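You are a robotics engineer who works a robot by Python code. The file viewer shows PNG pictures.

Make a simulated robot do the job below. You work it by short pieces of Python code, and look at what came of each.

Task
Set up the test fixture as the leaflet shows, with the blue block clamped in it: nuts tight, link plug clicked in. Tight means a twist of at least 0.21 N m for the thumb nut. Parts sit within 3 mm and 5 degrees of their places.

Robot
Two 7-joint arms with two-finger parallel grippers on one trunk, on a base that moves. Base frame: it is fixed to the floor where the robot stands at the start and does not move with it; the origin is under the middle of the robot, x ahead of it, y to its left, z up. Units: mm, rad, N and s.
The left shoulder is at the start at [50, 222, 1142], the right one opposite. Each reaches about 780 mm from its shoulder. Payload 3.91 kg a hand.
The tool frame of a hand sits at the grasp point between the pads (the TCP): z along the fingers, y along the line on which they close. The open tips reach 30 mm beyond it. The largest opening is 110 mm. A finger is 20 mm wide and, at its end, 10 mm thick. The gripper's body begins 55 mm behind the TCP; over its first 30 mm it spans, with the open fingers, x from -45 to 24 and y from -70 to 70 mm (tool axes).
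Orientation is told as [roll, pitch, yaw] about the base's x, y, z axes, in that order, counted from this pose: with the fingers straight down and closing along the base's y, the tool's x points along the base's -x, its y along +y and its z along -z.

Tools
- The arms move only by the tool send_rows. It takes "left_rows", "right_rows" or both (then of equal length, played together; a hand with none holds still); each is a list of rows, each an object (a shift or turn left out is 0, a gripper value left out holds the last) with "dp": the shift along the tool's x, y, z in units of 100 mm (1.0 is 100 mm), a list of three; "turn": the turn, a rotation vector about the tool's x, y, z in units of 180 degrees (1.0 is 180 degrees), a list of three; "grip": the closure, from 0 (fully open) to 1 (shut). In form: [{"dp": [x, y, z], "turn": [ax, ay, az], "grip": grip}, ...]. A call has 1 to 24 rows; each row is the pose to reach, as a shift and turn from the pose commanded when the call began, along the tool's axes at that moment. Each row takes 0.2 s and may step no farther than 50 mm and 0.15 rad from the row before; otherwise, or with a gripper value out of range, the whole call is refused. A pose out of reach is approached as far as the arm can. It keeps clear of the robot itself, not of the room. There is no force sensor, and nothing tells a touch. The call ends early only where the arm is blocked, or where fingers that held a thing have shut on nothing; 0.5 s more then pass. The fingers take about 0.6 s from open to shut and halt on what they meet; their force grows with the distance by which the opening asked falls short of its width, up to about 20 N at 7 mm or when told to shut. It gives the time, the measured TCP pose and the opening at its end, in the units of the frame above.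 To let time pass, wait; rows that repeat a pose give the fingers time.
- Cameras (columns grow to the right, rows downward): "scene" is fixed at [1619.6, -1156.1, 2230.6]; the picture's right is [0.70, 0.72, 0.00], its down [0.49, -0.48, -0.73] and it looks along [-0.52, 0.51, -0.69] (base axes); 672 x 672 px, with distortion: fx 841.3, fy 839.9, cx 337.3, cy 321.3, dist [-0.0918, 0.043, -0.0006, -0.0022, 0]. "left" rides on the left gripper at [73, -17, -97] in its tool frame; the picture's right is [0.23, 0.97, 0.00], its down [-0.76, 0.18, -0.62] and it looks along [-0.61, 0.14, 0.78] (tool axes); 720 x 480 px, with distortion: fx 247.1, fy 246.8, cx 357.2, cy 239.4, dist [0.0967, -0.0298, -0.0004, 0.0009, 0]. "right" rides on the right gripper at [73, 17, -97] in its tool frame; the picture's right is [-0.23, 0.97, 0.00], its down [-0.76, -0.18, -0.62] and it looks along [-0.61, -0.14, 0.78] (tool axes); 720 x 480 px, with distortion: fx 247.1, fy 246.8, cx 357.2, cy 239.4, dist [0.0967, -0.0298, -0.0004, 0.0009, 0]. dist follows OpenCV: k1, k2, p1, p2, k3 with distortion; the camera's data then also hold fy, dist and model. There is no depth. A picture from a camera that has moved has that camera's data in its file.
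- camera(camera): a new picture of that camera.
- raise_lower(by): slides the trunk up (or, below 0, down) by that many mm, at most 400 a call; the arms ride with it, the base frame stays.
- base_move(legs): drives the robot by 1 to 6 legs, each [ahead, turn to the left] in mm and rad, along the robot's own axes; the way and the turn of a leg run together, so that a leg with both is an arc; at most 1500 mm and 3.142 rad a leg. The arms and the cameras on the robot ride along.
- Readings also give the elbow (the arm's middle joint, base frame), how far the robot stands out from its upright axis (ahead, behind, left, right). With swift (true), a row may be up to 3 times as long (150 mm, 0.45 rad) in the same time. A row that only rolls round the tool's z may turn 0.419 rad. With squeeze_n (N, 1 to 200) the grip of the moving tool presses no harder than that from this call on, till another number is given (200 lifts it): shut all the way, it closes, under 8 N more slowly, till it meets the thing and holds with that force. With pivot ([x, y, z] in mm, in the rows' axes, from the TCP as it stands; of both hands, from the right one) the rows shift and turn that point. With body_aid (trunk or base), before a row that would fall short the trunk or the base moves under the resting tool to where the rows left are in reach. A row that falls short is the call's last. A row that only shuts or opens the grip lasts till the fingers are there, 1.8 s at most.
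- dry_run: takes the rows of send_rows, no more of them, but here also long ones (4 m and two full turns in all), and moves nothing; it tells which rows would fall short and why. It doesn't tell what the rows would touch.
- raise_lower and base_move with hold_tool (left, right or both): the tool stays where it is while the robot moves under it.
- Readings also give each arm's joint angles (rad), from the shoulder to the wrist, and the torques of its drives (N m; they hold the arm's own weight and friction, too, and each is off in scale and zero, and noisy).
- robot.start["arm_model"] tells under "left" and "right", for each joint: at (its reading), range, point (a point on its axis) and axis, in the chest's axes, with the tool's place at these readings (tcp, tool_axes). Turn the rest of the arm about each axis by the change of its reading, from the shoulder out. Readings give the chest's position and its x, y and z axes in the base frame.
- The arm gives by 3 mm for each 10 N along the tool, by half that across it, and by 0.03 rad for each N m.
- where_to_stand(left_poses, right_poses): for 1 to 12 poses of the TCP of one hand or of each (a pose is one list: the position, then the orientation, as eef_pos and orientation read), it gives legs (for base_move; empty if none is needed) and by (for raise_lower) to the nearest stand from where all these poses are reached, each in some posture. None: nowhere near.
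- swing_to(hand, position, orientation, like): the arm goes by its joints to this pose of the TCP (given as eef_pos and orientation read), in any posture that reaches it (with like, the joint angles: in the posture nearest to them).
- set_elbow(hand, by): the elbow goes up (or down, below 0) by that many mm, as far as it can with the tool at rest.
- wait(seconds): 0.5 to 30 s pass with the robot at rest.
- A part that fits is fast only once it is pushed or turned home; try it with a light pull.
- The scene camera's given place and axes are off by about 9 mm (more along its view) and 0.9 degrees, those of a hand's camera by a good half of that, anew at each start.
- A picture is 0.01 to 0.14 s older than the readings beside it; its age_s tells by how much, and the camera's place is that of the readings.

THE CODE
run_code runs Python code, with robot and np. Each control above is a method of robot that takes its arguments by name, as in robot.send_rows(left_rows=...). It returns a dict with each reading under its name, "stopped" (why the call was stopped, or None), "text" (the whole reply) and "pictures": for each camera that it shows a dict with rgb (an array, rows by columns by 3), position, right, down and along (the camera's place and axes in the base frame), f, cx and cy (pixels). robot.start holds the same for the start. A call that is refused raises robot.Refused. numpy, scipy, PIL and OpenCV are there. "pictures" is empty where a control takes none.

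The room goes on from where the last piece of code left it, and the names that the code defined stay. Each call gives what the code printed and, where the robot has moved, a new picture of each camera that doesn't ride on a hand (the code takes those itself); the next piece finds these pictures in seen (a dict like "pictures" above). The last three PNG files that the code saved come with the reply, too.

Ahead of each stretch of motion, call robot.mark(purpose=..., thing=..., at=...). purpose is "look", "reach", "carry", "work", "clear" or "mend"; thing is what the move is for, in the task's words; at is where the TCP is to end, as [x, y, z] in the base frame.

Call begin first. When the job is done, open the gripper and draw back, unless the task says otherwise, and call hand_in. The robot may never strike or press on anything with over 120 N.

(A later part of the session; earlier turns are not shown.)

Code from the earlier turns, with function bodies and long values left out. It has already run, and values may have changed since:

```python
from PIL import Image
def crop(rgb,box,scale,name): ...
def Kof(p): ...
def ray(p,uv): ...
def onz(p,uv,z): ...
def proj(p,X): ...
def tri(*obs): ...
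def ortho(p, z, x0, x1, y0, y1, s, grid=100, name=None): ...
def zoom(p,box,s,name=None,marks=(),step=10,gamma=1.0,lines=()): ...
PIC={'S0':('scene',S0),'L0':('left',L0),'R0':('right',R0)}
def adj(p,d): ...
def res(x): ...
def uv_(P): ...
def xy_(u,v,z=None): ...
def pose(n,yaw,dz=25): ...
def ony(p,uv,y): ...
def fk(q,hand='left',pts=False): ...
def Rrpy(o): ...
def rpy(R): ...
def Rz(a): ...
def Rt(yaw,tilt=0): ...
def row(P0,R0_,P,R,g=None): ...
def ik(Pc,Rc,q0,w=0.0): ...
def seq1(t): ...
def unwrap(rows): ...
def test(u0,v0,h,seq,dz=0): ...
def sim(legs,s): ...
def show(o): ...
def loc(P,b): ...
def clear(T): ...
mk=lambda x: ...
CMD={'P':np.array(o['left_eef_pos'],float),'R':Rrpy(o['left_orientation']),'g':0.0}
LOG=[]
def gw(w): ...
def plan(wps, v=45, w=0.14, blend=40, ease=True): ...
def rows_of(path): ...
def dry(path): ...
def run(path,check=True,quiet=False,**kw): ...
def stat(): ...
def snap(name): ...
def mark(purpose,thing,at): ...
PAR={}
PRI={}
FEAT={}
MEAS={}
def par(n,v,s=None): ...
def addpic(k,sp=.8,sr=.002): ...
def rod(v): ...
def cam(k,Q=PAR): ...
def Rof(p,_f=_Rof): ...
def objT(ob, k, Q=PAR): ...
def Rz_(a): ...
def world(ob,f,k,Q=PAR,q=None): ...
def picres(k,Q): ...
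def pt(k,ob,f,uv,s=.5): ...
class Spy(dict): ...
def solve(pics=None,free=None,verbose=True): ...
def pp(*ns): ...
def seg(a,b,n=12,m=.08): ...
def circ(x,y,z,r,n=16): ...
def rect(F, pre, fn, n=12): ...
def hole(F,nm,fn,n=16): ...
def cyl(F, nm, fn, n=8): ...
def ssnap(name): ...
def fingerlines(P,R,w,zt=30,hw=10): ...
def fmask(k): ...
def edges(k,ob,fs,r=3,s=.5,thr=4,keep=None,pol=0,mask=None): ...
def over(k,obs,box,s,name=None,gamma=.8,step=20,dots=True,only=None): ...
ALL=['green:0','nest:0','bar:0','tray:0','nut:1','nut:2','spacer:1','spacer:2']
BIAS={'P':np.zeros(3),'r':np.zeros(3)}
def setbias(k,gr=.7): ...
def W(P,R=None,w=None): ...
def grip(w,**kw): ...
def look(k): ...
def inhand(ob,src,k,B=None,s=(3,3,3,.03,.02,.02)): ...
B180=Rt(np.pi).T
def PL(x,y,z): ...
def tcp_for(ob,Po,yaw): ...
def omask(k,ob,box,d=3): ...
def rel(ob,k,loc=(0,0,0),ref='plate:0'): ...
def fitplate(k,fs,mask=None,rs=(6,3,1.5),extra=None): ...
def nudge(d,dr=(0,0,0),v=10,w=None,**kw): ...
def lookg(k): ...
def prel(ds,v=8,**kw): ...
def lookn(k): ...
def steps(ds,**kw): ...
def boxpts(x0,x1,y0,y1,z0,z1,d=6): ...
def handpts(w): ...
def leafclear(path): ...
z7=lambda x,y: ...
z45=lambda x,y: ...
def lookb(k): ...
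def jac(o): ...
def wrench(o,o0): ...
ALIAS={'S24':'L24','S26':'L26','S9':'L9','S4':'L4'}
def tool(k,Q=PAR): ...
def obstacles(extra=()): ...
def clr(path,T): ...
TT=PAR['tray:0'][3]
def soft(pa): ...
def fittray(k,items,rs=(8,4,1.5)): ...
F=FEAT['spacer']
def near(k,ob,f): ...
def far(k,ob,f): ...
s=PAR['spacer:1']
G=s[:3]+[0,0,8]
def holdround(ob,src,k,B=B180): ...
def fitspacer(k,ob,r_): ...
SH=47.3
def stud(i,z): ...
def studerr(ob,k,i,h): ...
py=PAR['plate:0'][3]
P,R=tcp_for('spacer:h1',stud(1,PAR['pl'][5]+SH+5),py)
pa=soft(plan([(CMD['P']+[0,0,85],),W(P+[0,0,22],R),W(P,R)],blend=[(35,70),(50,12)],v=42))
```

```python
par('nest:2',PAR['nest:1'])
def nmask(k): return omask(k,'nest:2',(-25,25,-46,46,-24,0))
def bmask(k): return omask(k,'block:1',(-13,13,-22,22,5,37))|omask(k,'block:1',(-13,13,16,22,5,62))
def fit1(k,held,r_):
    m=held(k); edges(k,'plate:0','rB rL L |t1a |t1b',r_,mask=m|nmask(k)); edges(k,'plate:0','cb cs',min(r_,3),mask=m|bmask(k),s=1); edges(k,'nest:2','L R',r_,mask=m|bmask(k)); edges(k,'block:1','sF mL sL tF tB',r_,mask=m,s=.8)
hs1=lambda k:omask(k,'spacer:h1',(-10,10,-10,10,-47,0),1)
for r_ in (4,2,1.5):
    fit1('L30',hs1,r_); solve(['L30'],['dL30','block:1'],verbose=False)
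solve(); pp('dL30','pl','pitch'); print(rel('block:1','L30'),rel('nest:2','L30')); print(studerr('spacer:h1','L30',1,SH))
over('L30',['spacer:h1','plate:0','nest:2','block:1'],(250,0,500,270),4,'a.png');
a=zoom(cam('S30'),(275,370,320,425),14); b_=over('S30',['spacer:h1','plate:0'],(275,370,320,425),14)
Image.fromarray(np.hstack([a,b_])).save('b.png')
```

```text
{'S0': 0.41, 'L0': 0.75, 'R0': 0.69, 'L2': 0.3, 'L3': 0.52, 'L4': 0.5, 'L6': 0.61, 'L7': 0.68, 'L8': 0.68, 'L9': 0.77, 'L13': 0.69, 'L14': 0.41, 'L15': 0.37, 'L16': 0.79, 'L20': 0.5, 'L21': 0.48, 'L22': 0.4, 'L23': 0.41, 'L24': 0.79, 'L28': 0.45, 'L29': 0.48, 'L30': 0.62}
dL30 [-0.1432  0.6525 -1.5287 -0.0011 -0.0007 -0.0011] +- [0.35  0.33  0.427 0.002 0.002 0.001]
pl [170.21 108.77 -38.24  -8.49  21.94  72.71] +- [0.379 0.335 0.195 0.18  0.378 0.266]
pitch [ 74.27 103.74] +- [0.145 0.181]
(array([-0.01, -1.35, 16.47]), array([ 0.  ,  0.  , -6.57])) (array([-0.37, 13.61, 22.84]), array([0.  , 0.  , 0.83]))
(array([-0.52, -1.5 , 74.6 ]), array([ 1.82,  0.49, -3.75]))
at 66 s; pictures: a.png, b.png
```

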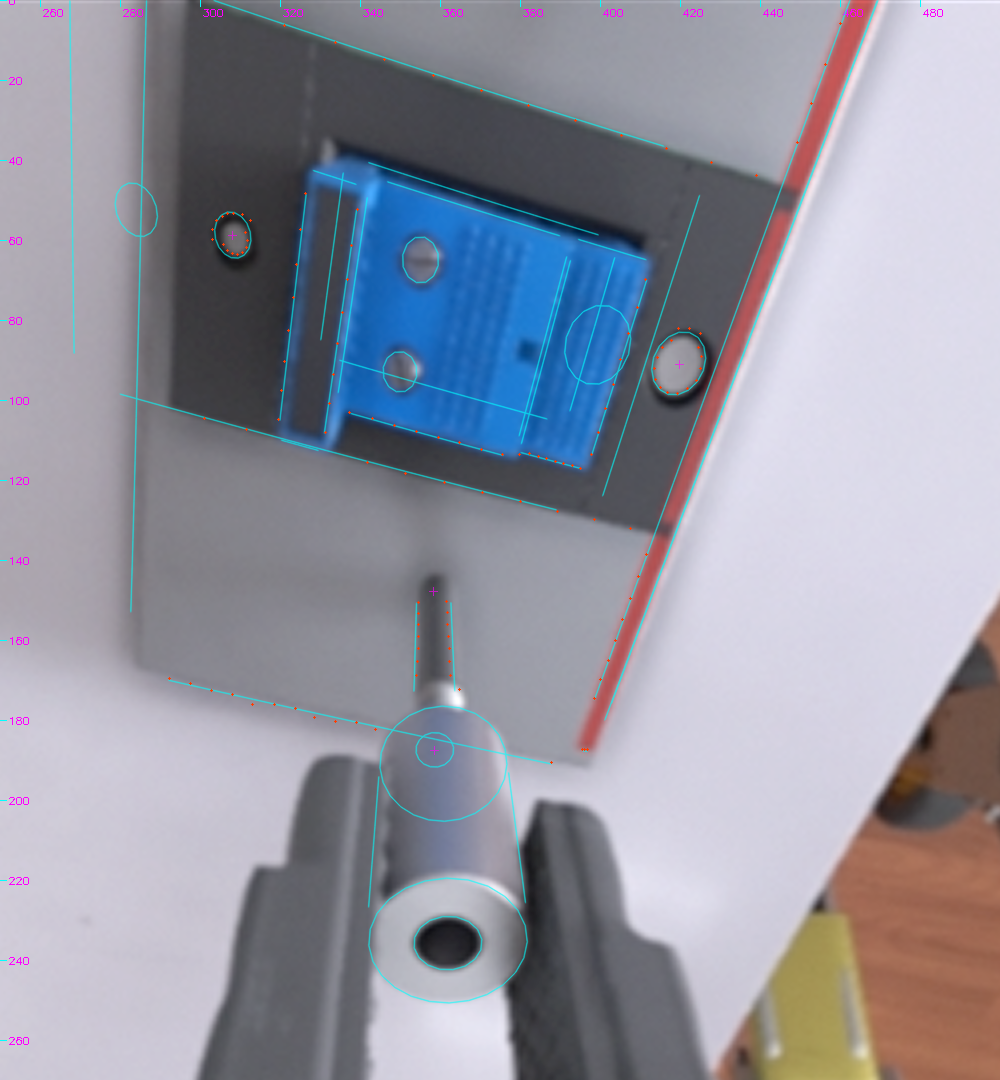

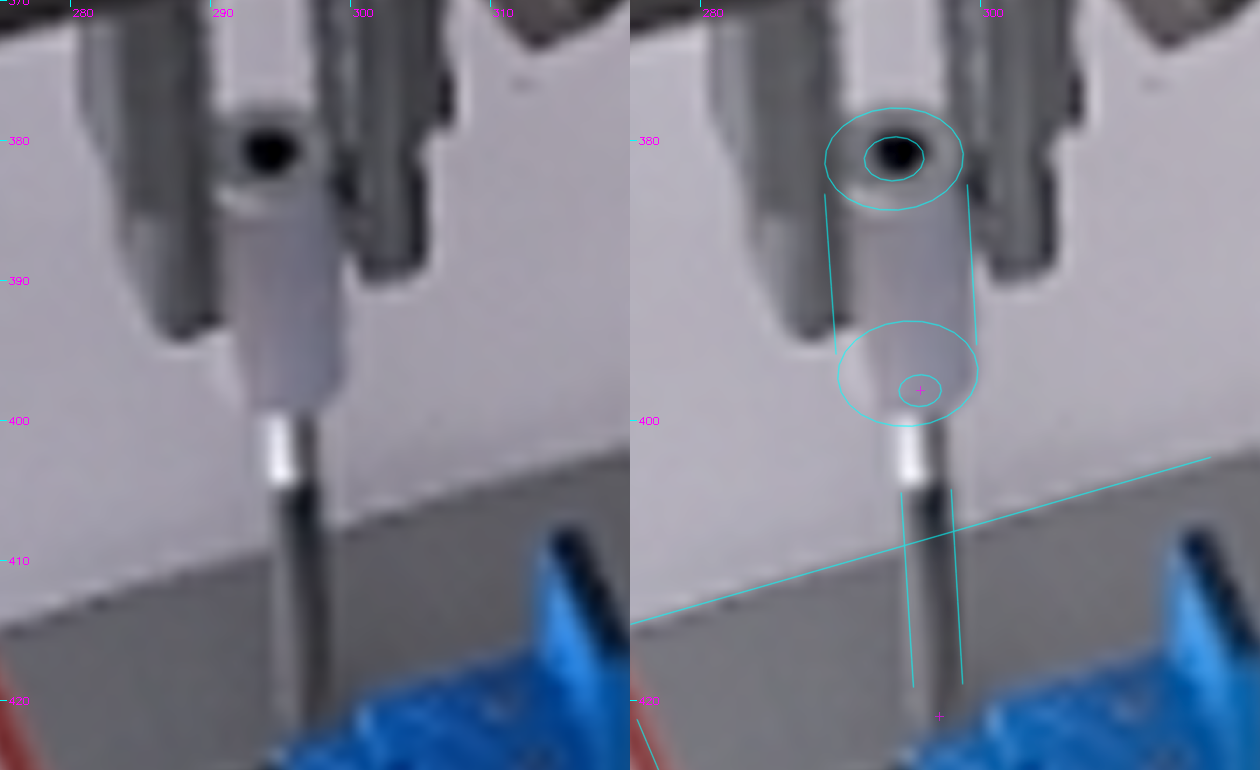

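```python
par('nest:2',PAR['nest:1'],[.5,.5,.5,.01])
PRI['bk']=(PAR['bk'].copy(),np.array([2,3,6,6,6,1,3.])); 
for r_ in (3,1.5):
    k='L27'; m=omask(k,'block:1',(-13,13,-22,22,0,61))
    edges(k,'plate:0','c1 c2 h1 h2 rB rL sB',r_,mask=m,keep=lambda x,y:not(320<x<378)); edges(k,'nest:2','b',r_,mask=m); edges(k,'block:1','mR sR sF c1 c2',r_)
    fit1('L30',hs1,r_); edges('L30','block:1','c1 c2',r_); edges('L30','nest:2','B',r_)
    for f in ('tF','tB'): MEAS['L30'].pop(('block:1',f),None)
    solve(verbose=r_<2)
pp('bk','block:0','block:h','dL30'); e=rel('block:1','L30')[0]; print(e,'mid top',e[2]+PAR['bk'][3],'tab',e[2]+PAR['bk'][4],rel('nest:2','L30')); print(studerr('spacer:h1','L30',1,SH))
a=zoom(cam('S30'),(283,398,333,448),14,gamma=.6); b_=over('S30',['block:1'],(283,398,333,448),14,gamma=.6)
Image.fromarray(np.hstack([a,b_])).save('b.png')
```

```text
{'S0': 0.32, 'L0': 0.75, 'R0': 0.71, 'L2': 0.33, 'L3': 0.53, 'L4': 0.5, 'L6': 0.61, 'L7': 0.69, 'L8': 0.74, 'L9': 0.8, 'L13': 0.7, 'L14': 0.4, 'L15': 0.36, 'L16': 0.82, 'L20': 0.51, 'L21': 0.44, 'L22': 0.4, 'L23': 0.46, 'L24': 0.73, 'L27': 0.72, 'L28': 0.46, 'L29': 0.48, 'L30': 0.62}
bk [ 26.8   45.89  30.96  35.92  61.28   5.6  -10.98] +- [0.146 0.238 1.12  1.085 1.14  0.12  0.209]
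block:0 [795.0781  15.2211 872.1646  -0.3475] +- [0.578 0.537 1.317 0.003]
block:h [  0.1301   9.4856 -53.6093  -0.0065  -0.0005  -0.0043] +- [0.243 0.265 1.282 0.006 0.005 0.005]
dL30 [ 0.2016  0.848  -0.6773 -0.002  -0.0012 -0.0006] +- [0.313 0.285 0.349 0.002 0.002 0.001]
[-0.37 -1.44 11.78] mid top 47.70007729971395 tab 73.06645053742363 (array([-0.13, -1.28, 23.65]), array([0.  , 0.  , 1.54]))
(array([-0.17, -1.18, 75.44]), array([ 1.31, -0.49, -2.66]))
at 66 s; pictures: b.png
```

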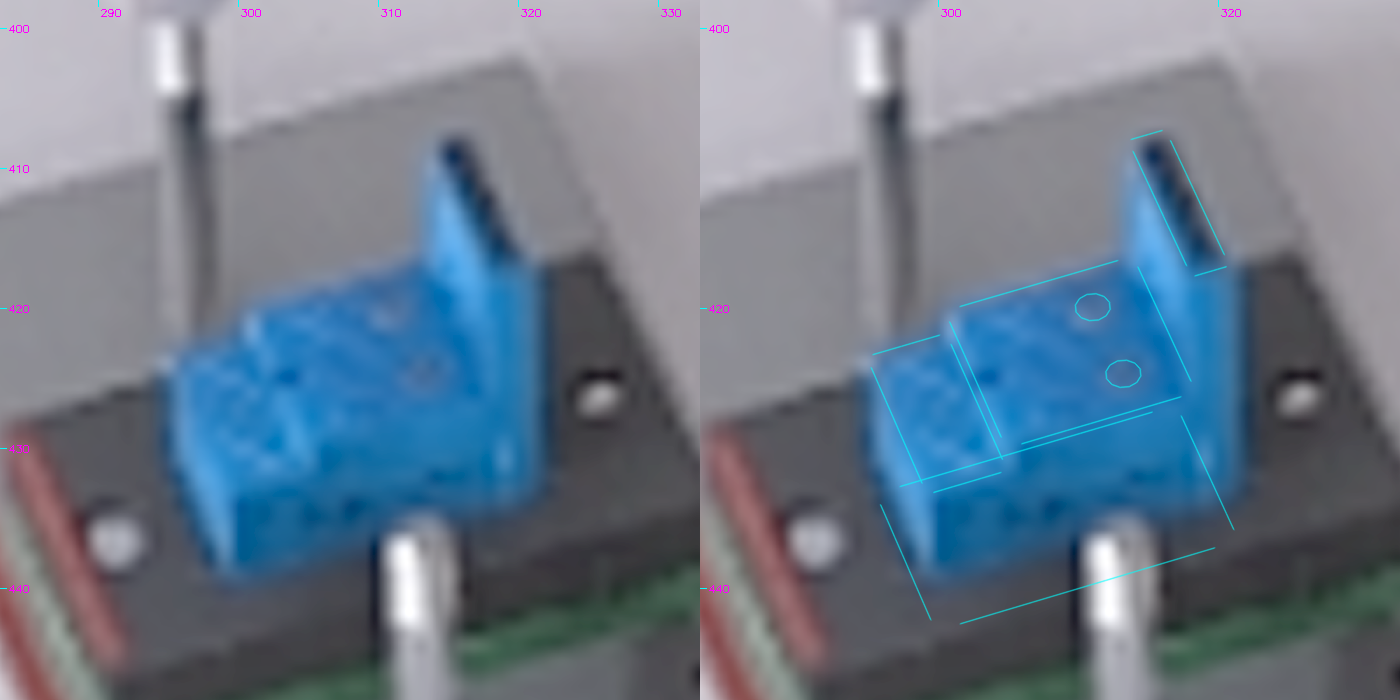

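```python
def look1(k,ob,h,held,i=1):
    prev=[x for x in PIC if PIC[x][0]=='left'][-1]
    look(k)
    for r_ in (5,3,1.5): (fit1 if i==1 else fit2)(k,held,r_); solve([k],['d'+k],verbose=r_<2)
    e=studerr(ob,k,i,h); print(e); return e[0]
steps([[.15,1.0,-.8],[.15,1.0,-1.3]])
e=look1('L31','spacer:h1',SH,hs1)
```

```text
t 66.7 pos [ 745.7 -456.4 1016.4] err [-1.02 -0.75  0.09] rot(mrad) [4. 1. 0.] w 19.0 q [ 2.08  1.23 -1.96  1.89 -1.38  1.61  0.38] tau [ 9.16 -4.21  7.15 -0.79  0.22  0.07 -0.11] chest [297.4, -732.9, 1142.3]
{'L31': 0.63}
(array([-0.76,  0.23, 75.24]), array([ 2.24, -0.05, -3.71]))
at 67 s; pictures: scene
```

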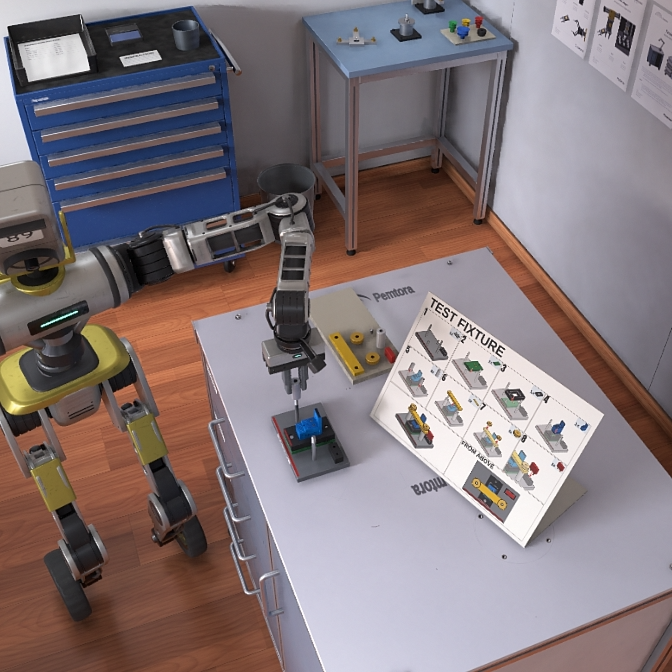

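```python
steps([[.7,-.2,z] for z in (-.8,-2.3,-4.3,-7)])
e=look1('L32','spacer:h1',SH,hs1); print(wrench(LOG[-1][1],LOG[-2][1]))
over('L32',['spacer:h1','plate:0'],(290,110,430,270),6,'a.png');
```

```text
t 68.0 pos [ 747.4 -455.7 1009.9] err [0.12 0.41 0.59] rot(mrad) [ 4.  5. -3.] w 18.8 q [ 2.07  1.23 -1.97  1.88 -1.39  1.6   0.38] tau [ 8.78 -3.95  6.26 -1.15 -0.09 -0.01 -0.13] chest [297.2, -733.1, 1142.3]
{'L32': 0.64}
(array([ 0.99,  0.36, 69.38]), array([-0.23,  2.42, -3.78]))
[-1.5  -1.03  2.49  0.02 -0.01  0.02]
at 68 s; pictures: scene, a.png
```

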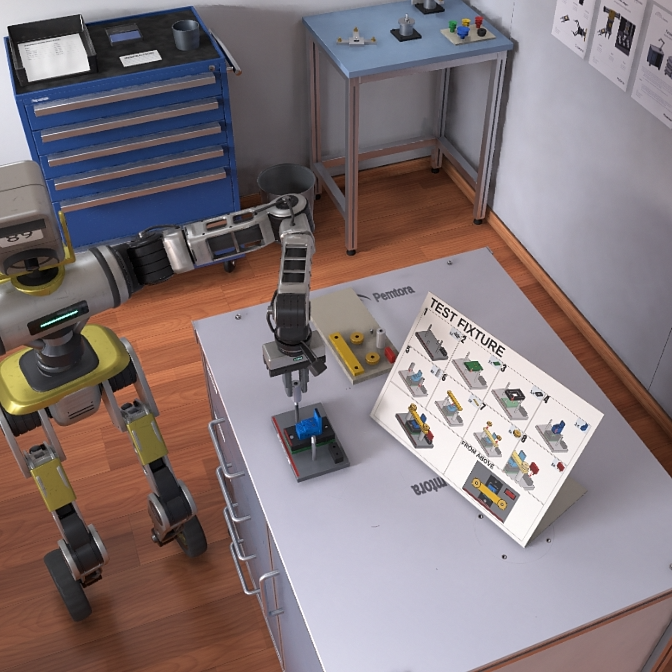

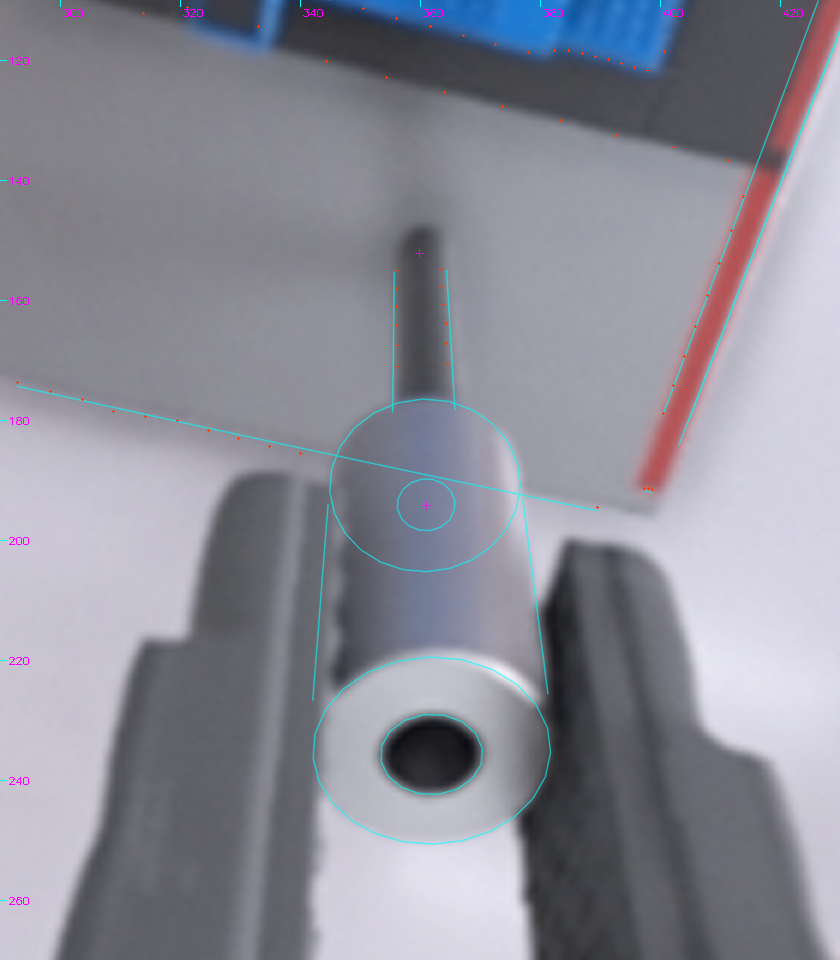

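```python
steps([[-.6,-.2,z] for z in (-3,-8,-15)])
e=look1('L33','spacer:h1',SH,hs1); w_=wrench(LOG[-1][1],LOG[-3][1]); print(w_)
assert e[2]<57 and w_[2]<7
nudge([-e[0]*.5,-e[1]*.5,-e[2]+.3],v=12)
e=look1('L34','spacer:h1',SH,hs1); print(wrench(LOG[-1][1],LOG[-2][1]))
over('L34',['spacer:h1','plate:0'],(250,80,480,290),5,'a.png');
```

```text
t 69.0 pos [ 746.3 -456.9  994.1] err [-0.35 -0.84 -0.21] rot(mrad) [ 3.  4. -2.] w 18.8 q [ 2.04  1.24 -1.98  1.9  -1.42  1.56  0.39] tau [ 8.96 -3.63  6.48 -0.49 -0.06  0.24 -0.07] chest [297.4, -733.1, 1142.3]
{'L33': 0.55}
(array([-0.11,  0.15, 54.22]), array([ 0.89,  1.35, -3.57]))
[ 2.87 -1.38  1.64 -0.06  0.62 -0.04]
t 70.4 pos [ 745.7 -457.1  941.3] err [-0.98 -0.95  0.91] rot(mrad) [ 1.  2. -2.] w 18.8 q [ 1.92  1.24 -2.02  1.91 -1.5   1.43  0.39] tau [ 8.96 -1.83  6.19 -0.83 -0.45  0.39 -0.12] chest [297.3, -733.4, 1142.3]
{'L34': 0.78}
(array([0.19, 0.15, 1.28]), array([ 1.15, -1.23, -5.13]))
[ 3.84 -5.12  0.06  0.6   0.9   0.05]
at 70 s; pictures: scene, a.png
```

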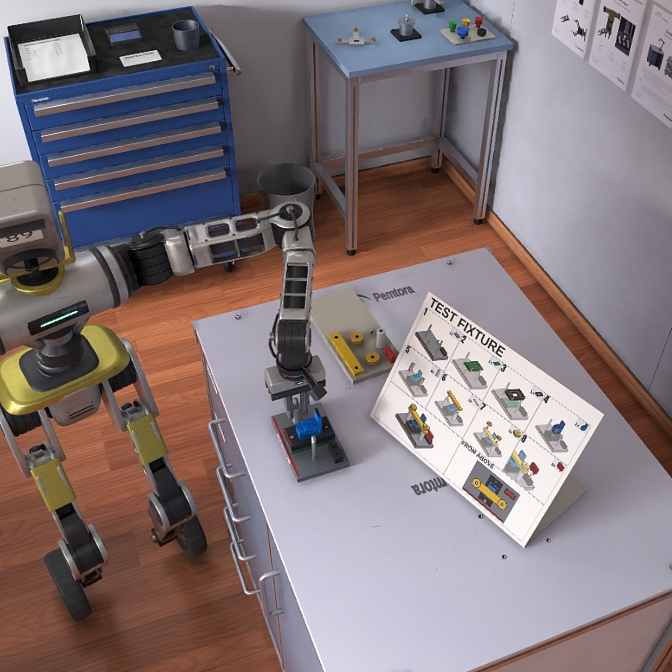

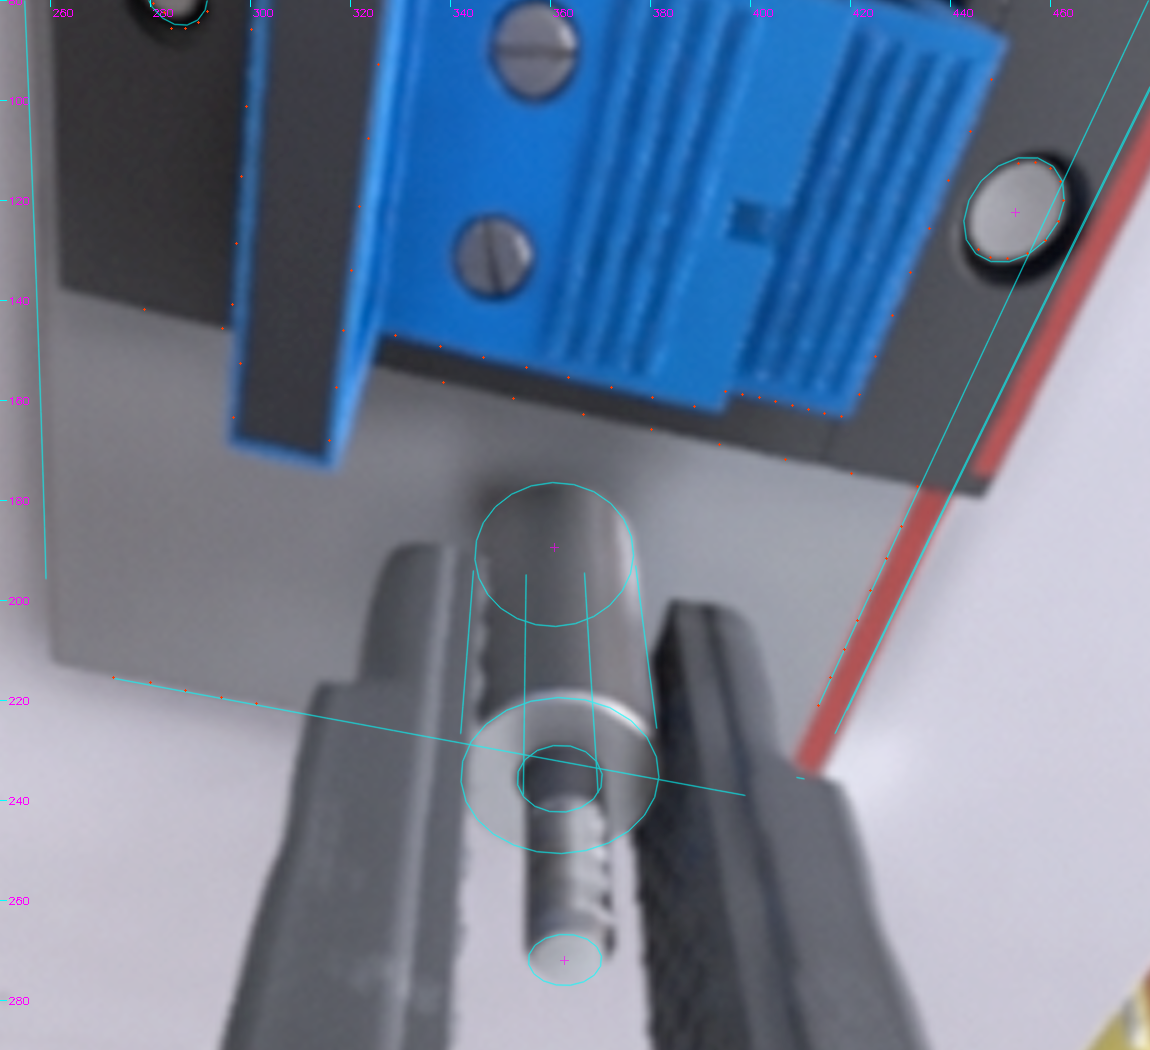

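```python
edges('L34','plate:0','c1',2); edges('L34','block:1','c1 c2',2)
for f in ('tF','tB'): MEAS['L34'].pop(('block:1',f),None)
for k in ('L31','L32','L33'): MEAS[k]={}
solve(verbose=False); pp('pl','pitch')
mark('clear','first spacer',CMD['P']+[0,0,60])
run([(CMD['P']+[0,0,-1],CMD['R'],1.),(CMD['P']+[0,0,-1],CMD['R'],gw(36))])
s=PAR['spacer:2']; G=s[:3]+[0,0,7.5]; R=Rt(TT+np.pi); BIAS['P']=np.array([-1.,-.5,0]); BIAS['r']=np.array([-.001,.002,.003])
mark('reach','second spacer',G)
pa=soft(plan([(CMD['P']+[0,0,72],),W(G+[0,0,70],R),W(G+[0,0,27],R)],blend=[(22,60),(60,22)])); print(leafclear(pa),clr(pa,obstacles())); run(pa)
look('L35')
fittray('L35',[('bar:0','1 2 L'),('spacer:2','h'),('nut:1','h'),('nut:2','h')])
setbias('L35',.3)
over('L35',['spacer:2','nut:1','nut:2','bar:0'],(120,0,600,300),3,'a.png');
```

```text
pl [170.39 108.82 -38.27  -8.5   21.86  72.68] +- [0.36  0.33  0.188 0.177 0.322 0.241]
pitch [ 74.31 103.86] +- [0.139 0.172]
t 71.1 pos [ 746.6 -455.4  940. ] err [-0.08  0.75  0.61] rot(mrad) [ 2.  2. -2.] w 36.4 q [ 1.92  1.24 -2.02  1.91 -1.5   1.42  0.39] tau [ 9.87 -3.68  6.99  0.29  0.28  0.1  -0.12] chest [297.3, -733.0, 1142.3]
[131, 145, 117, 87, 68, 55, 21, 21, 24, 24, 24] [13, 19, 30, 63, 104, 146, 179, 212, 219, 215, 214]
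t 73.7 pos [ 708.8 -172.8  966.7] err [-0.19  1.38  1.21] rot(mrad) [ 3. -2. -1.] w 36.4 q [ 2.09  1.66 -1.99  1.38 -1.64  1.66 -0.44] tau [ 5.24 -7.17  7.24  0.92  0.21  0.02 -0.06] chest [297.4, -733.0, 1142.7]
{'L35': 0.63}
bias [-0.39  0.34  0.48] [0.05 0.8  2.59]
at 74 s; pictures: scene, a.png
```

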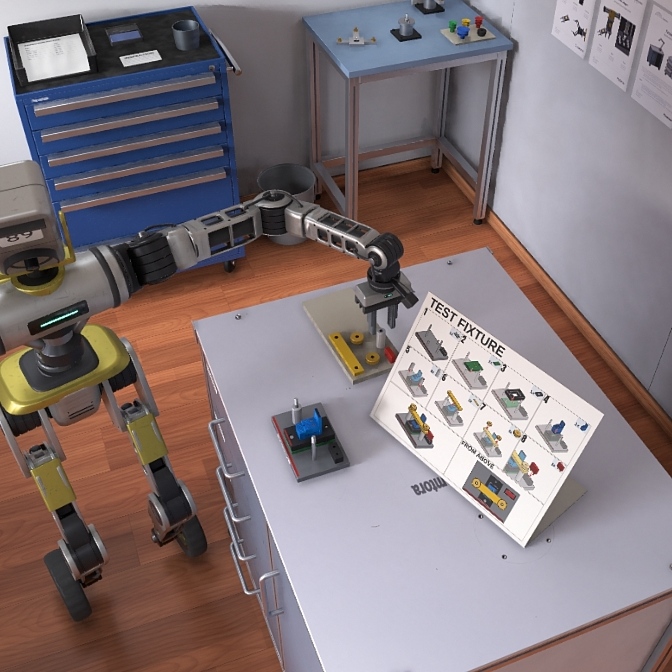

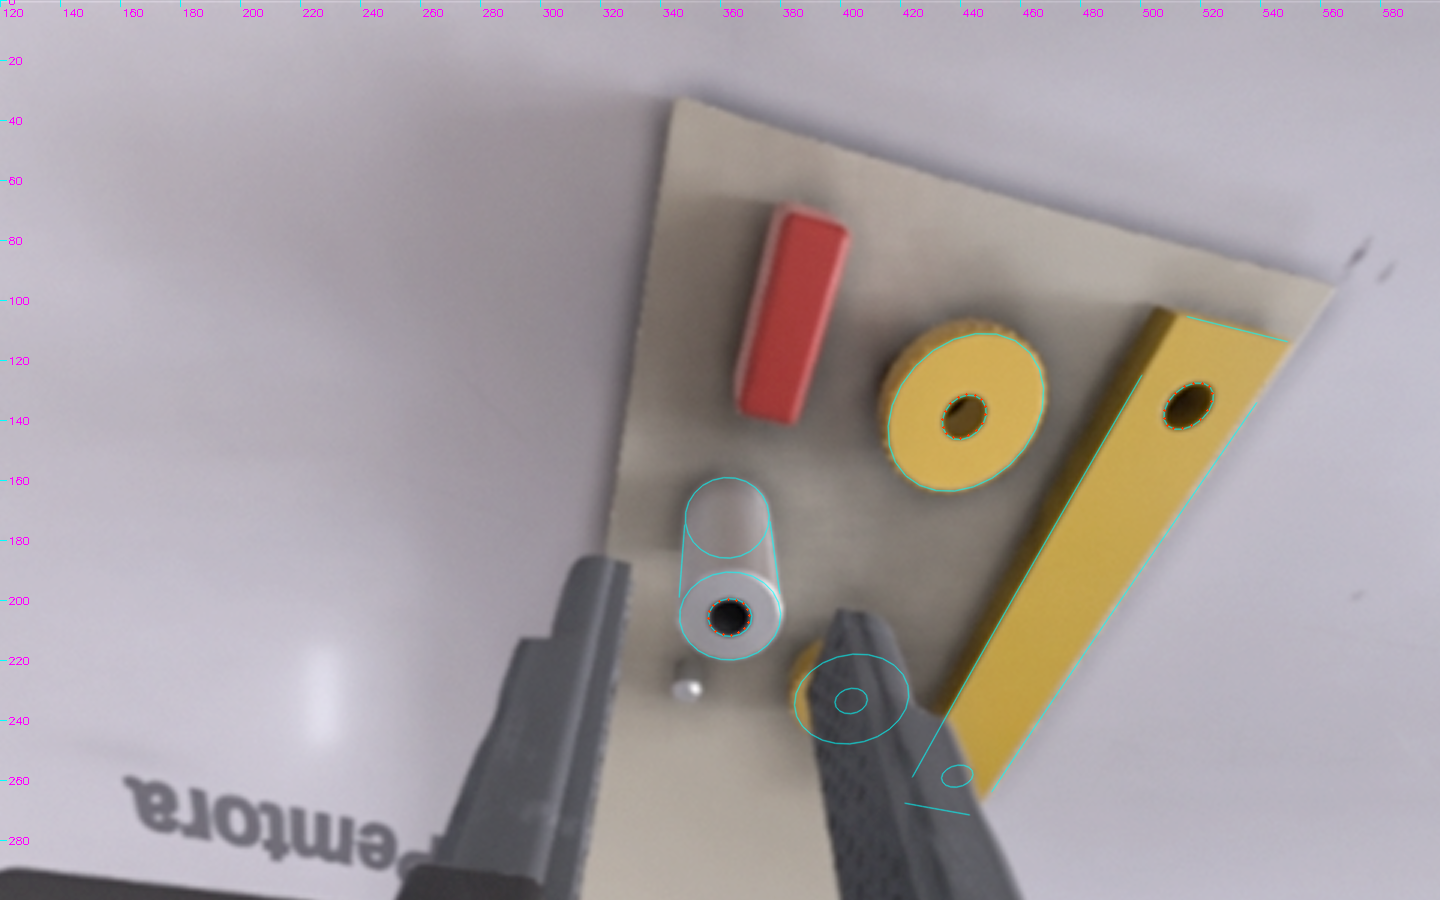

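```python
pa=soft(plan([W(G,None,32)],v=14)); pa.append((pa[-1][0],pa[-1][1],1.0)); run(pa)
look('L36')
fittray('L36',[('bar:0','2 R'),('nut:2','h'),('tray:0','R')]); edges('L35','tray:0','R',2); edges('L35','bar:0','R',2)
for k in ('L35','L36'): edges(k,'nut:2','o',2,keep=far(k,'nut:2','o')); solve([k],['d'+k])
print(tool('L36')[0]-s[:3]); holdround('spacer:h2','spacer:2','L36')
for r_ in (3,1.5): fitspacer('L36','spacer:h2',r_); solve(['L36'],['spacer:h2'])
pp('spacer:h2')
over('L36',['spacer:h2','nut:2','bar:0'],(290,40,560,280),4,'a.png');
assert np.abs(PAR['spacer:h2'][:2]).max()<2.5
BIAS['P']=np.array([-.5,0,0]); BIAS['r']=np.array([0.001,0,.001]); py=PAR['plate:0'][3]
P,R=tcp_for('spacer:h2',stud(2,PAR['pl'][5]+SH+5),py)
pa=soft(plan([(CMD['P']+[0,0,60],),(xy_(275,215,1030),),W(P+[0,0,20],R),W(P,R)],blend=[(30,50),70,(40,10)],v=42)); print(leafclear(pa),dry(pa)); T_=obstacles(); print([int(T_.query(p[0]-[0,0,55])[0]) for p in pa])
```

```text
t 75.1 pos [ 707.5 -175.2  940.7] err [-0.88 -0.18  2.7 ] rot(mrad) [ 3. -2. -1.] w 18.9 q [ 2.04  1.67 -2.02  1.4  -1.62  1.58 -0.43] tau [ 5.37 -6.92  6.9   0.66  0.27  0.13 -0.14] chest [297.4, -733.0, 1142.7]
{'L36': 0.39}
{'L35': 0.5}
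{'L36': 0.36}
[-1.23 -0.75  8.74]
{'L36': 0.41}
{'L36': 0.41}
spacer:h2 [ 0.6819 -0.1403 -8.8039 -0.      0.001   0.0012] +- [0.224 0.099 0.271 0.    0.002 0.004]
[24, 26, 31, 54, 86, 109, 112, 118, 132, 146, 165, 178, 174, 173] every row is in reach
[255, 246, 220, 193, 165, 128, 91, 60, 40, 22, 29, 18, 8, 5]
at 75 s; pictures: scene, a.png
```

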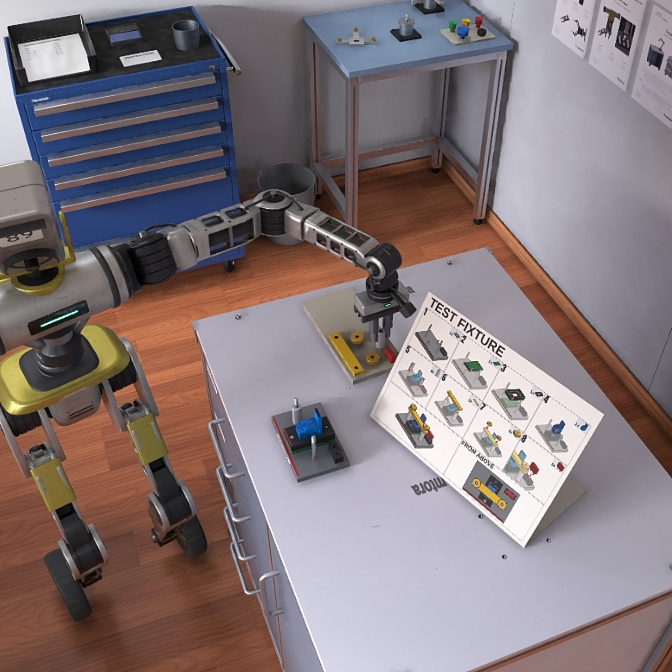

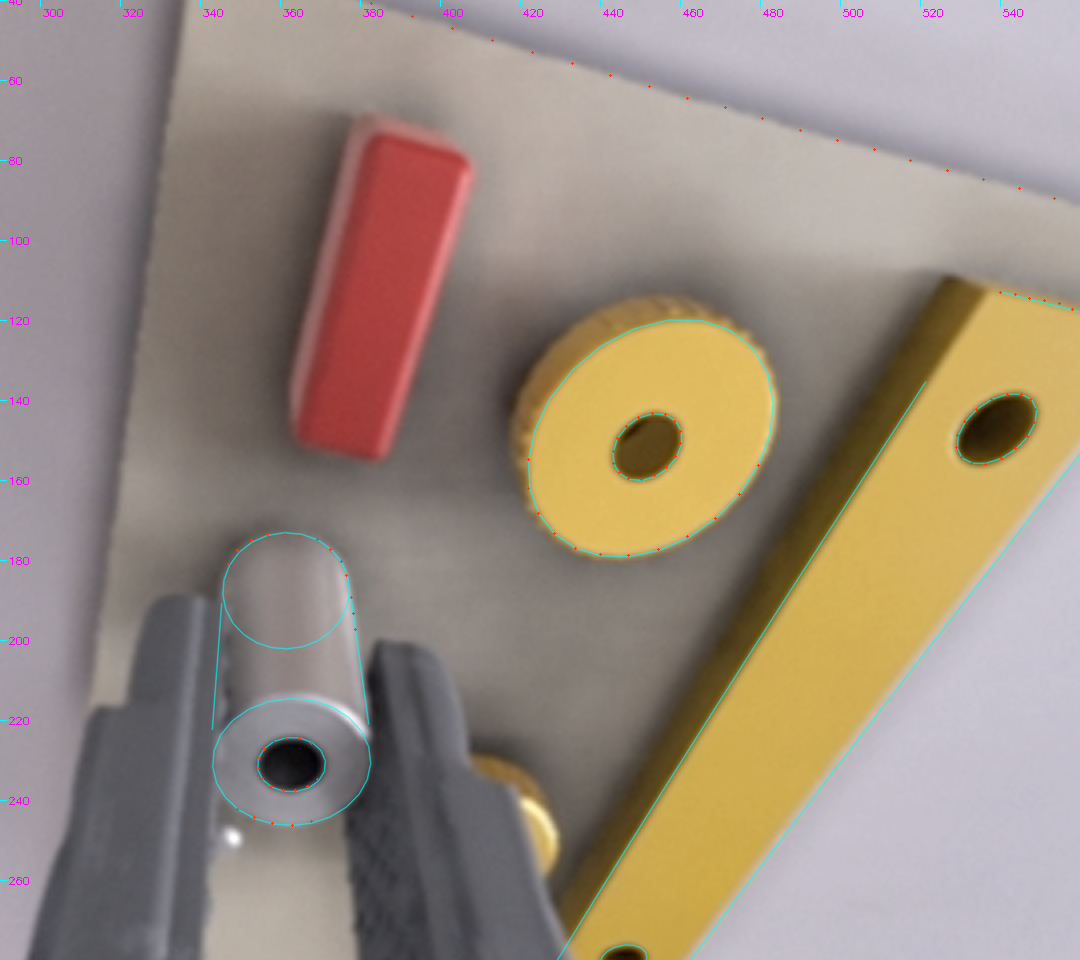

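```python
mark('carry','second spacer',P-[0,0,77])
run(pa)
def fit2(k,held,r_):
    m=held(k); edges(k,'plate:0','rB rR |t2a |t2b sB sL h1 h2',r_,mask=m|nmask(k)); edges(k,'plate:0','cb cs',min(r_,3),mask=m|bmask(k),s=1)
hs2=lambda k:omask(k,'spacer:h2',(-10,10,-10,10,-47,0),1)
e=look1('L37','spacer:h2',SH,hs2,2); pp('dL37')
over('L37',['spacer:h2','plate:0','nest:2'],(260,30,490,270),5,'a.png');
```

```text
t 78.2 pos [ 839.  -497.2 1022.2] err [-1.51 -1.18  2.89] rot(mrad) [ 4. -1.  1.] w 18.9 q [ 1.96  0.9  -1.91  1.46 -1.33  1.56  0.28] tau [12.92 -2.55  6.93 -0.6   0.18 -0.01 -0.09] chest [297.9, -733.2, 1140.9]
{'L37': 0.63}
(array([-0.8 , -0.71, 80.48]), array([ 1.01, -1.41,  0.92]))
dL37 [ 0.0048  0.1114 -0.1344 -0.0007 -0.0002  0.0005] +- [0.263 0.23  0.372 0.002 0.002 0.002]
at 78 s; pictures: scene, a.png
```

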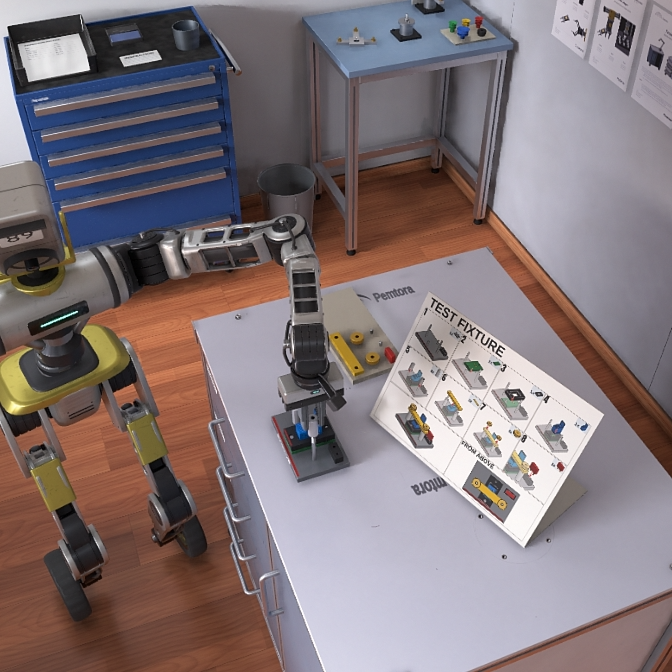

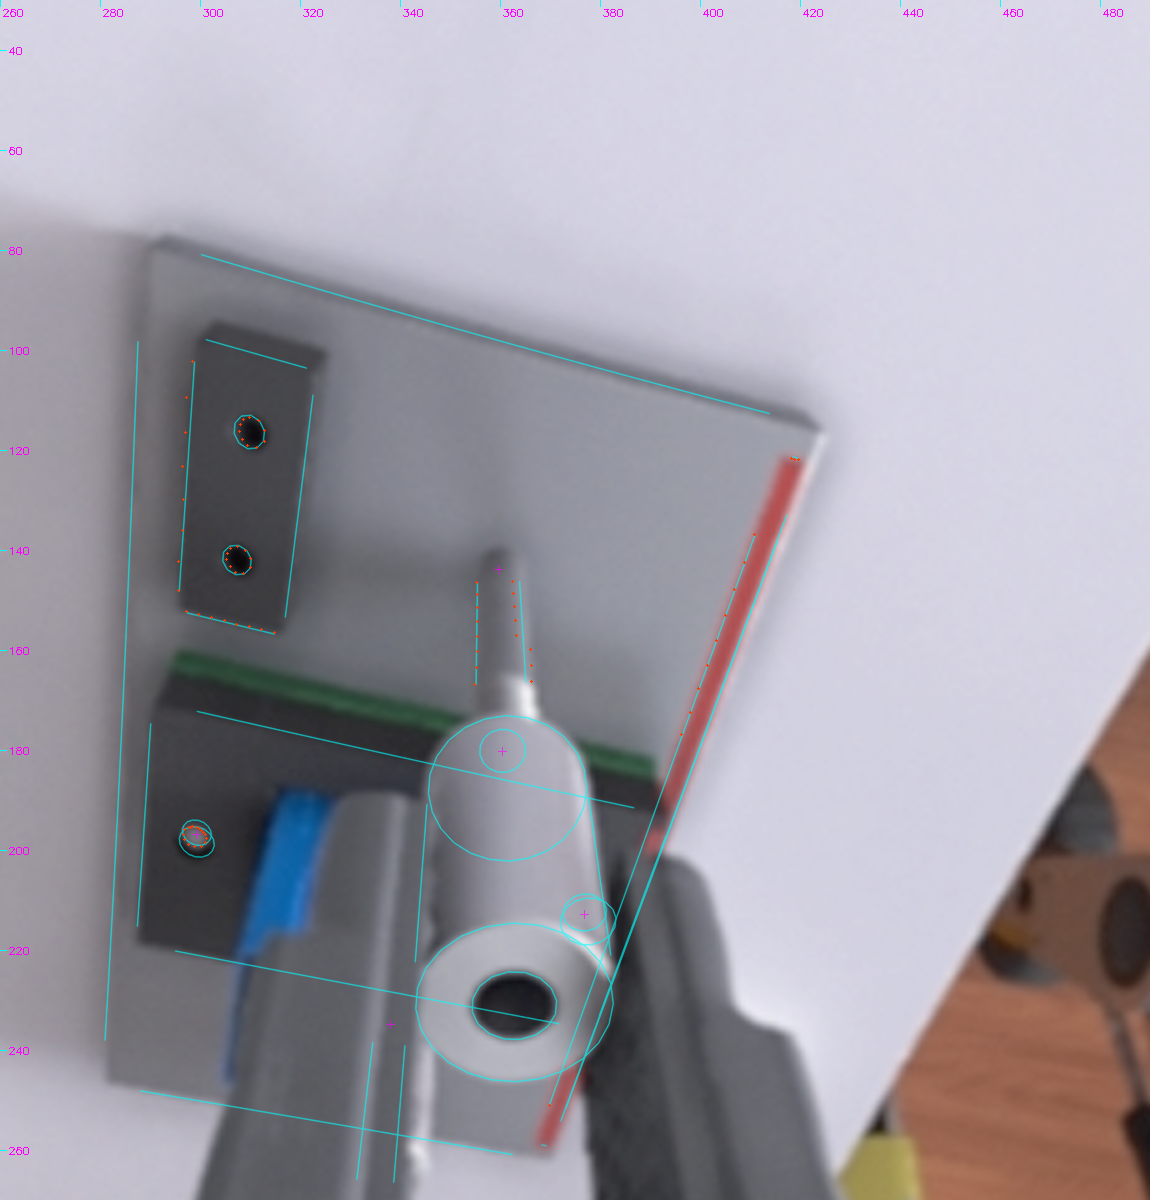

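```python
def fit2(k,held,r_):
    m=held(k); edges(k,'plate:0','rB rR |t2a |t2b sB sL h1 h2',r_,mask=m|nmask(k)); edges(k,'plate:0','cb cs',min(r_,3),mask=m|bmask(k),s=1); edges(k,'plate:0','L',r_,mask=m|nmask(k)|bmask(k)); edges(k,'nest:2','L B',r_,mask=m|bmask(k))
fit2('L37',hs2,1.5); solve(['L37'],['dL37']); e=studerr('spacer:h2','L37',2,SH)[0]; print(e)
steps([[-e[0]*.8,-e[1]*.8,z] for z in (-2.5,-4.5,-5.2)])
e=look1('L38','spacer:h2',SH,hs2,2)
```

```text
{'L37': 0.53}
[-0.76 -0.72 80.55]
t 79.2 pos [ 839.2 -495.3 1013.8] err [-2.1   0.43 -0.31] rot(mrad) [ 6. -2.  1.] w 18.9 q [ 1.94  0.91 -1.92  1.46 -1.34  1.55  0.27] tau [13.07 -2.7   6.76 -1.27  0.2   0.02 -0.06] chest [297.9, -733.2, 1140.9]
{'L38': 0.53}
(array([ 0.01,  0.43, 73.28]), array([ 5.06, -0.26,  0.7 ]))
at 79 s; pictures: scene
```

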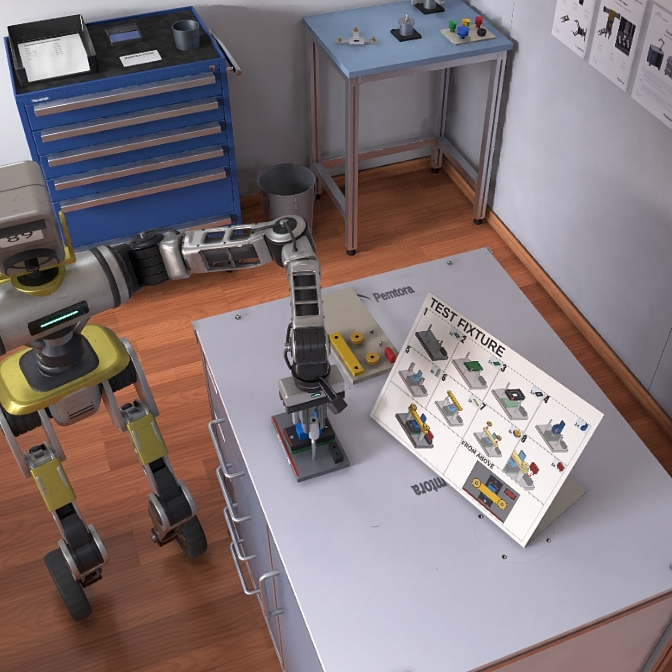

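```python
steps([[0,-.25,z] for z in (-1.5,-4,-7)])
e=look1('L39','spacer:h2',SH,hs2,2); w_=wrench(LOG[-1][1],LOG[-2][1]); print(w_)
assert e[2]<68.5 and w_[2]<7
nudge([-e[0]*.5,-e[1]*.5,-e[2]-.2],v=13)
e=look1('L40','spacer:h2',SH,hs2,2); print(wrench(LOG[-1][1],LOG[-2][1]))
over('L40',['spacer:h2','plate:0'],(230,60,490,300),5,'a.png');
```

```text
t 80.1 pos [ 841.2 -495.6 1008.1] err [-0.    0.36  0.99] rot(mrad) [ 2. -0.  1.] w 18.9 q [ 1.93  0.91 -1.92  1.46 -1.35  1.53  0.27] tau [12.94 -2.69  6.9  -1.12  0.01  0.13 -0.06] chest [297.9, -733.2, 1140.9]
{'L39': 0.54}
(array([ 0.27,  0.1 , 66.18]), array([ 1.32, -0.47,  0.87]))
[ 0.92 -0.03 -0.1  -0.2   0.21 -0.  ]
t 81.8 pos [ 839.4 -496.5  942.3] err [-1.66 -0.54  1.57] rot(mrad) [ 3. -3.  3.] w 18.9 q [ 1.82  0.91 -1.98  1.49 -1.4   1.38  0.29] tau [12.   -1.45  6.02 -0.54  0.16  0.63 -0.02] chest [296.2, -733.6, 1141.3]
{'L40': 0.52}
(array([-0.18, -0.22,  0.37]), array([ 1.07, -3.73,  2.62]))
[ 5.83 -2.39  0.7   0.25  0.63 -0.04]
at 82 s; pictures: scene, a.png
```

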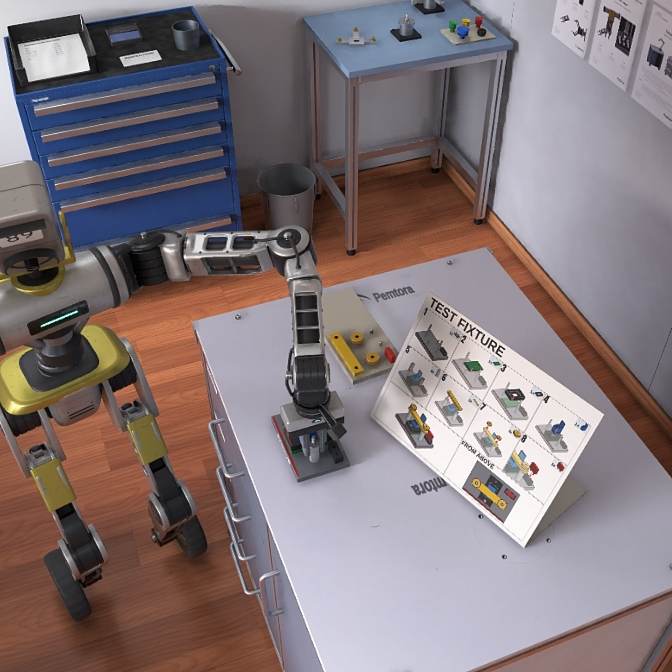

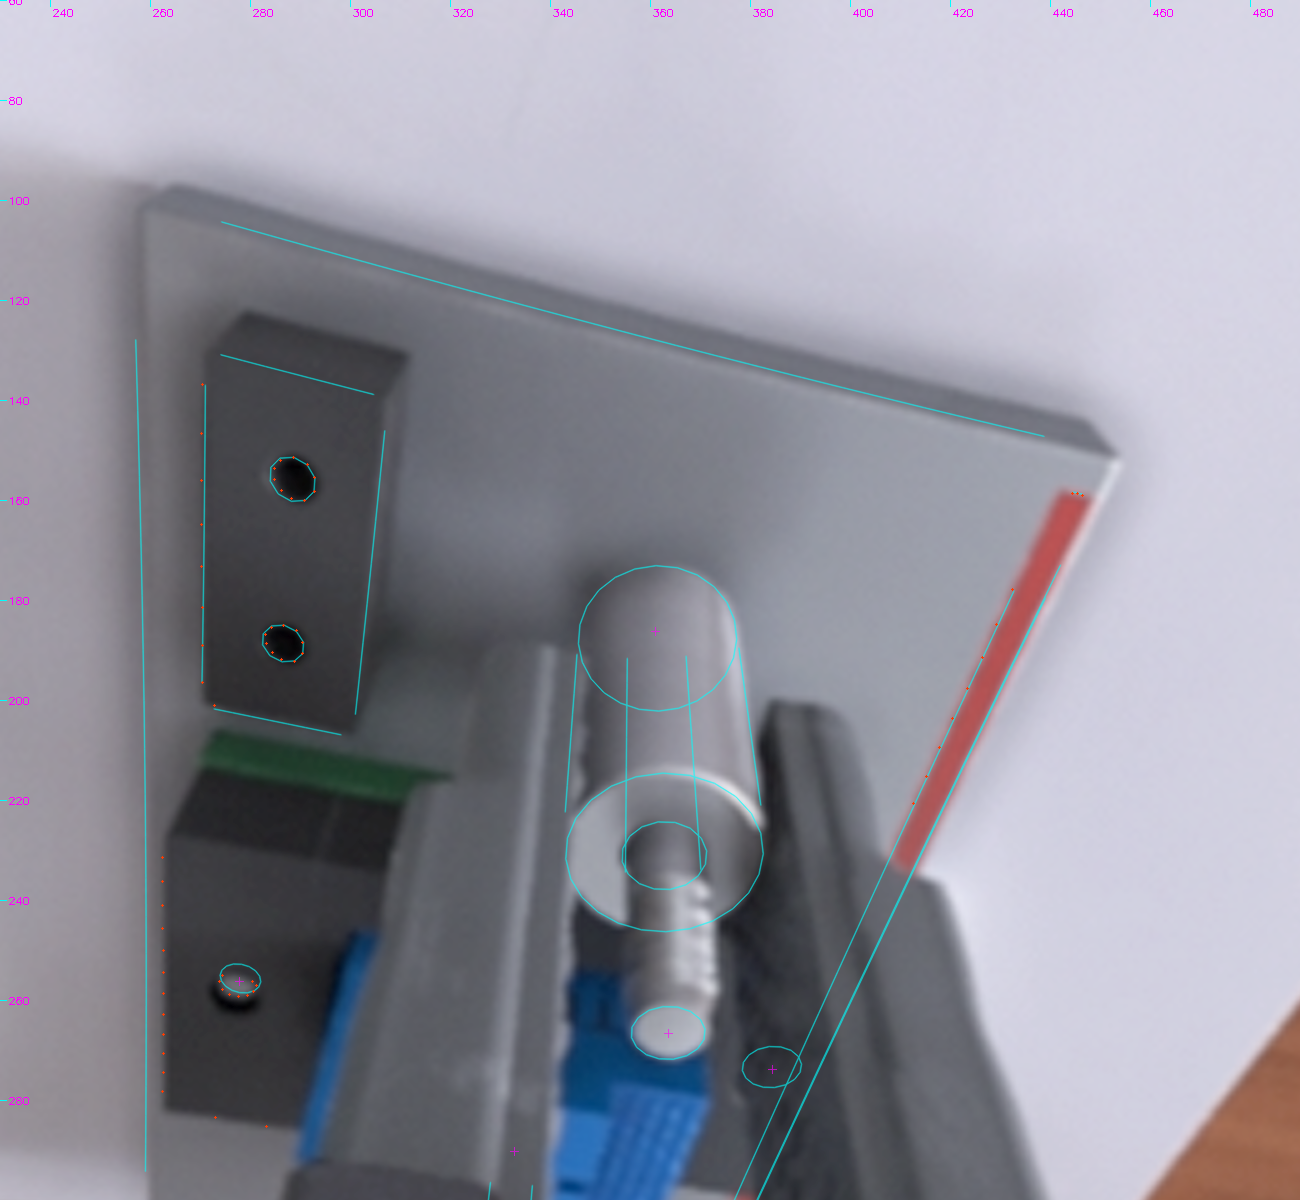

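```python
edges('L40','plate:0','c2',2)
for k in ('L38','L39'): MEAS[k]={}
solve(verbose=False); pp('pl','pitch','ba','bar:0')
mark('clear','second spacer',CMD['P']+[0,0,60])
grip(32)
b=PAR['bar:0']; G=np.r_[b[:2],916.5]+Rz(b[3])@[28,0,0]; R=Rt(b[3]+np.pi); BIAS['P']=np.array([-1.,0,.5]); BIAS['r']=np.array([0.001,0,.001])
mark('reach','yellow clamp bar',G)
pa=soft(plan([(CMD['P']+[0,0,70],),(xy_(300,190,1005),),W(G+[0,0,55],R),W(G+[0,0,19],R)],blend=[(18,50),60,(50,18)])); print(leafclear(pa),clr(pa,obstacles()))
assert min(leafclear(pa))>18
run(pa)
look('L41')
fittray('L41',[('bar:0','2 R'),('tray:0','R'),('nut:2','h')])
setbias('L41',.3)
over('L41',['nut:1','nut:2','bar:0','tray:0'],(160,20,520,320),4,'a.png');
```

```text
pl [170.34 108.8  -38.22  -8.5   22.06  72.57] +- [0.344 0.326 0.186 0.176 0.288 0.225]
pitch [ 74.3  103.93] +- [0.133 0.16 ]
ba [131.78  24.61   4.38] +- [0.209 0.171 0.023]
bar:0 [ 676.569  -251.6849  894.3974   -0.3225] +- [0.266 0.262 0.37  0.002]
t 82.4 pos [ 836.3 -495.7  942.6] err [-4.76  0.26  1.87] rot(mrad) [ 3. -3.  3.] w 32.0 q [ 1.82  0.92 -1.98  1.49 -1.4   1.38  0.29] tau [13.   -1.87  6.76 -0.37  0.14 -0.03 -0.08] chest [296.0, -733.5, 1141.3]
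[144, 162, 146, 131, 120, 111, 103, 83, 43, 26, 24, 24] [11, 20, 24, 26, 25, 48, 84, 115, 128, 130, 127, 126]
t 85.1 pos [ 701.3 -257.9  934.7] err [-2.83  2.66 -0.3 ] rot(mrad) [-3.  3. -3.] w 32.0 q [ 2.04  1.7  -2.04  1.7  -1.62  1.57 -0.15] tau [ 5.33 -6.58  7.18  0.89  0.19 -0.01 -0.07] chest [296.1, -733.5, 1141.3]
{'L41': 0.29}
bias [-1.89  2.52 -0.87] [-0.18  0.59  0.76]
at 85 s; pictures: scene, a.png
```

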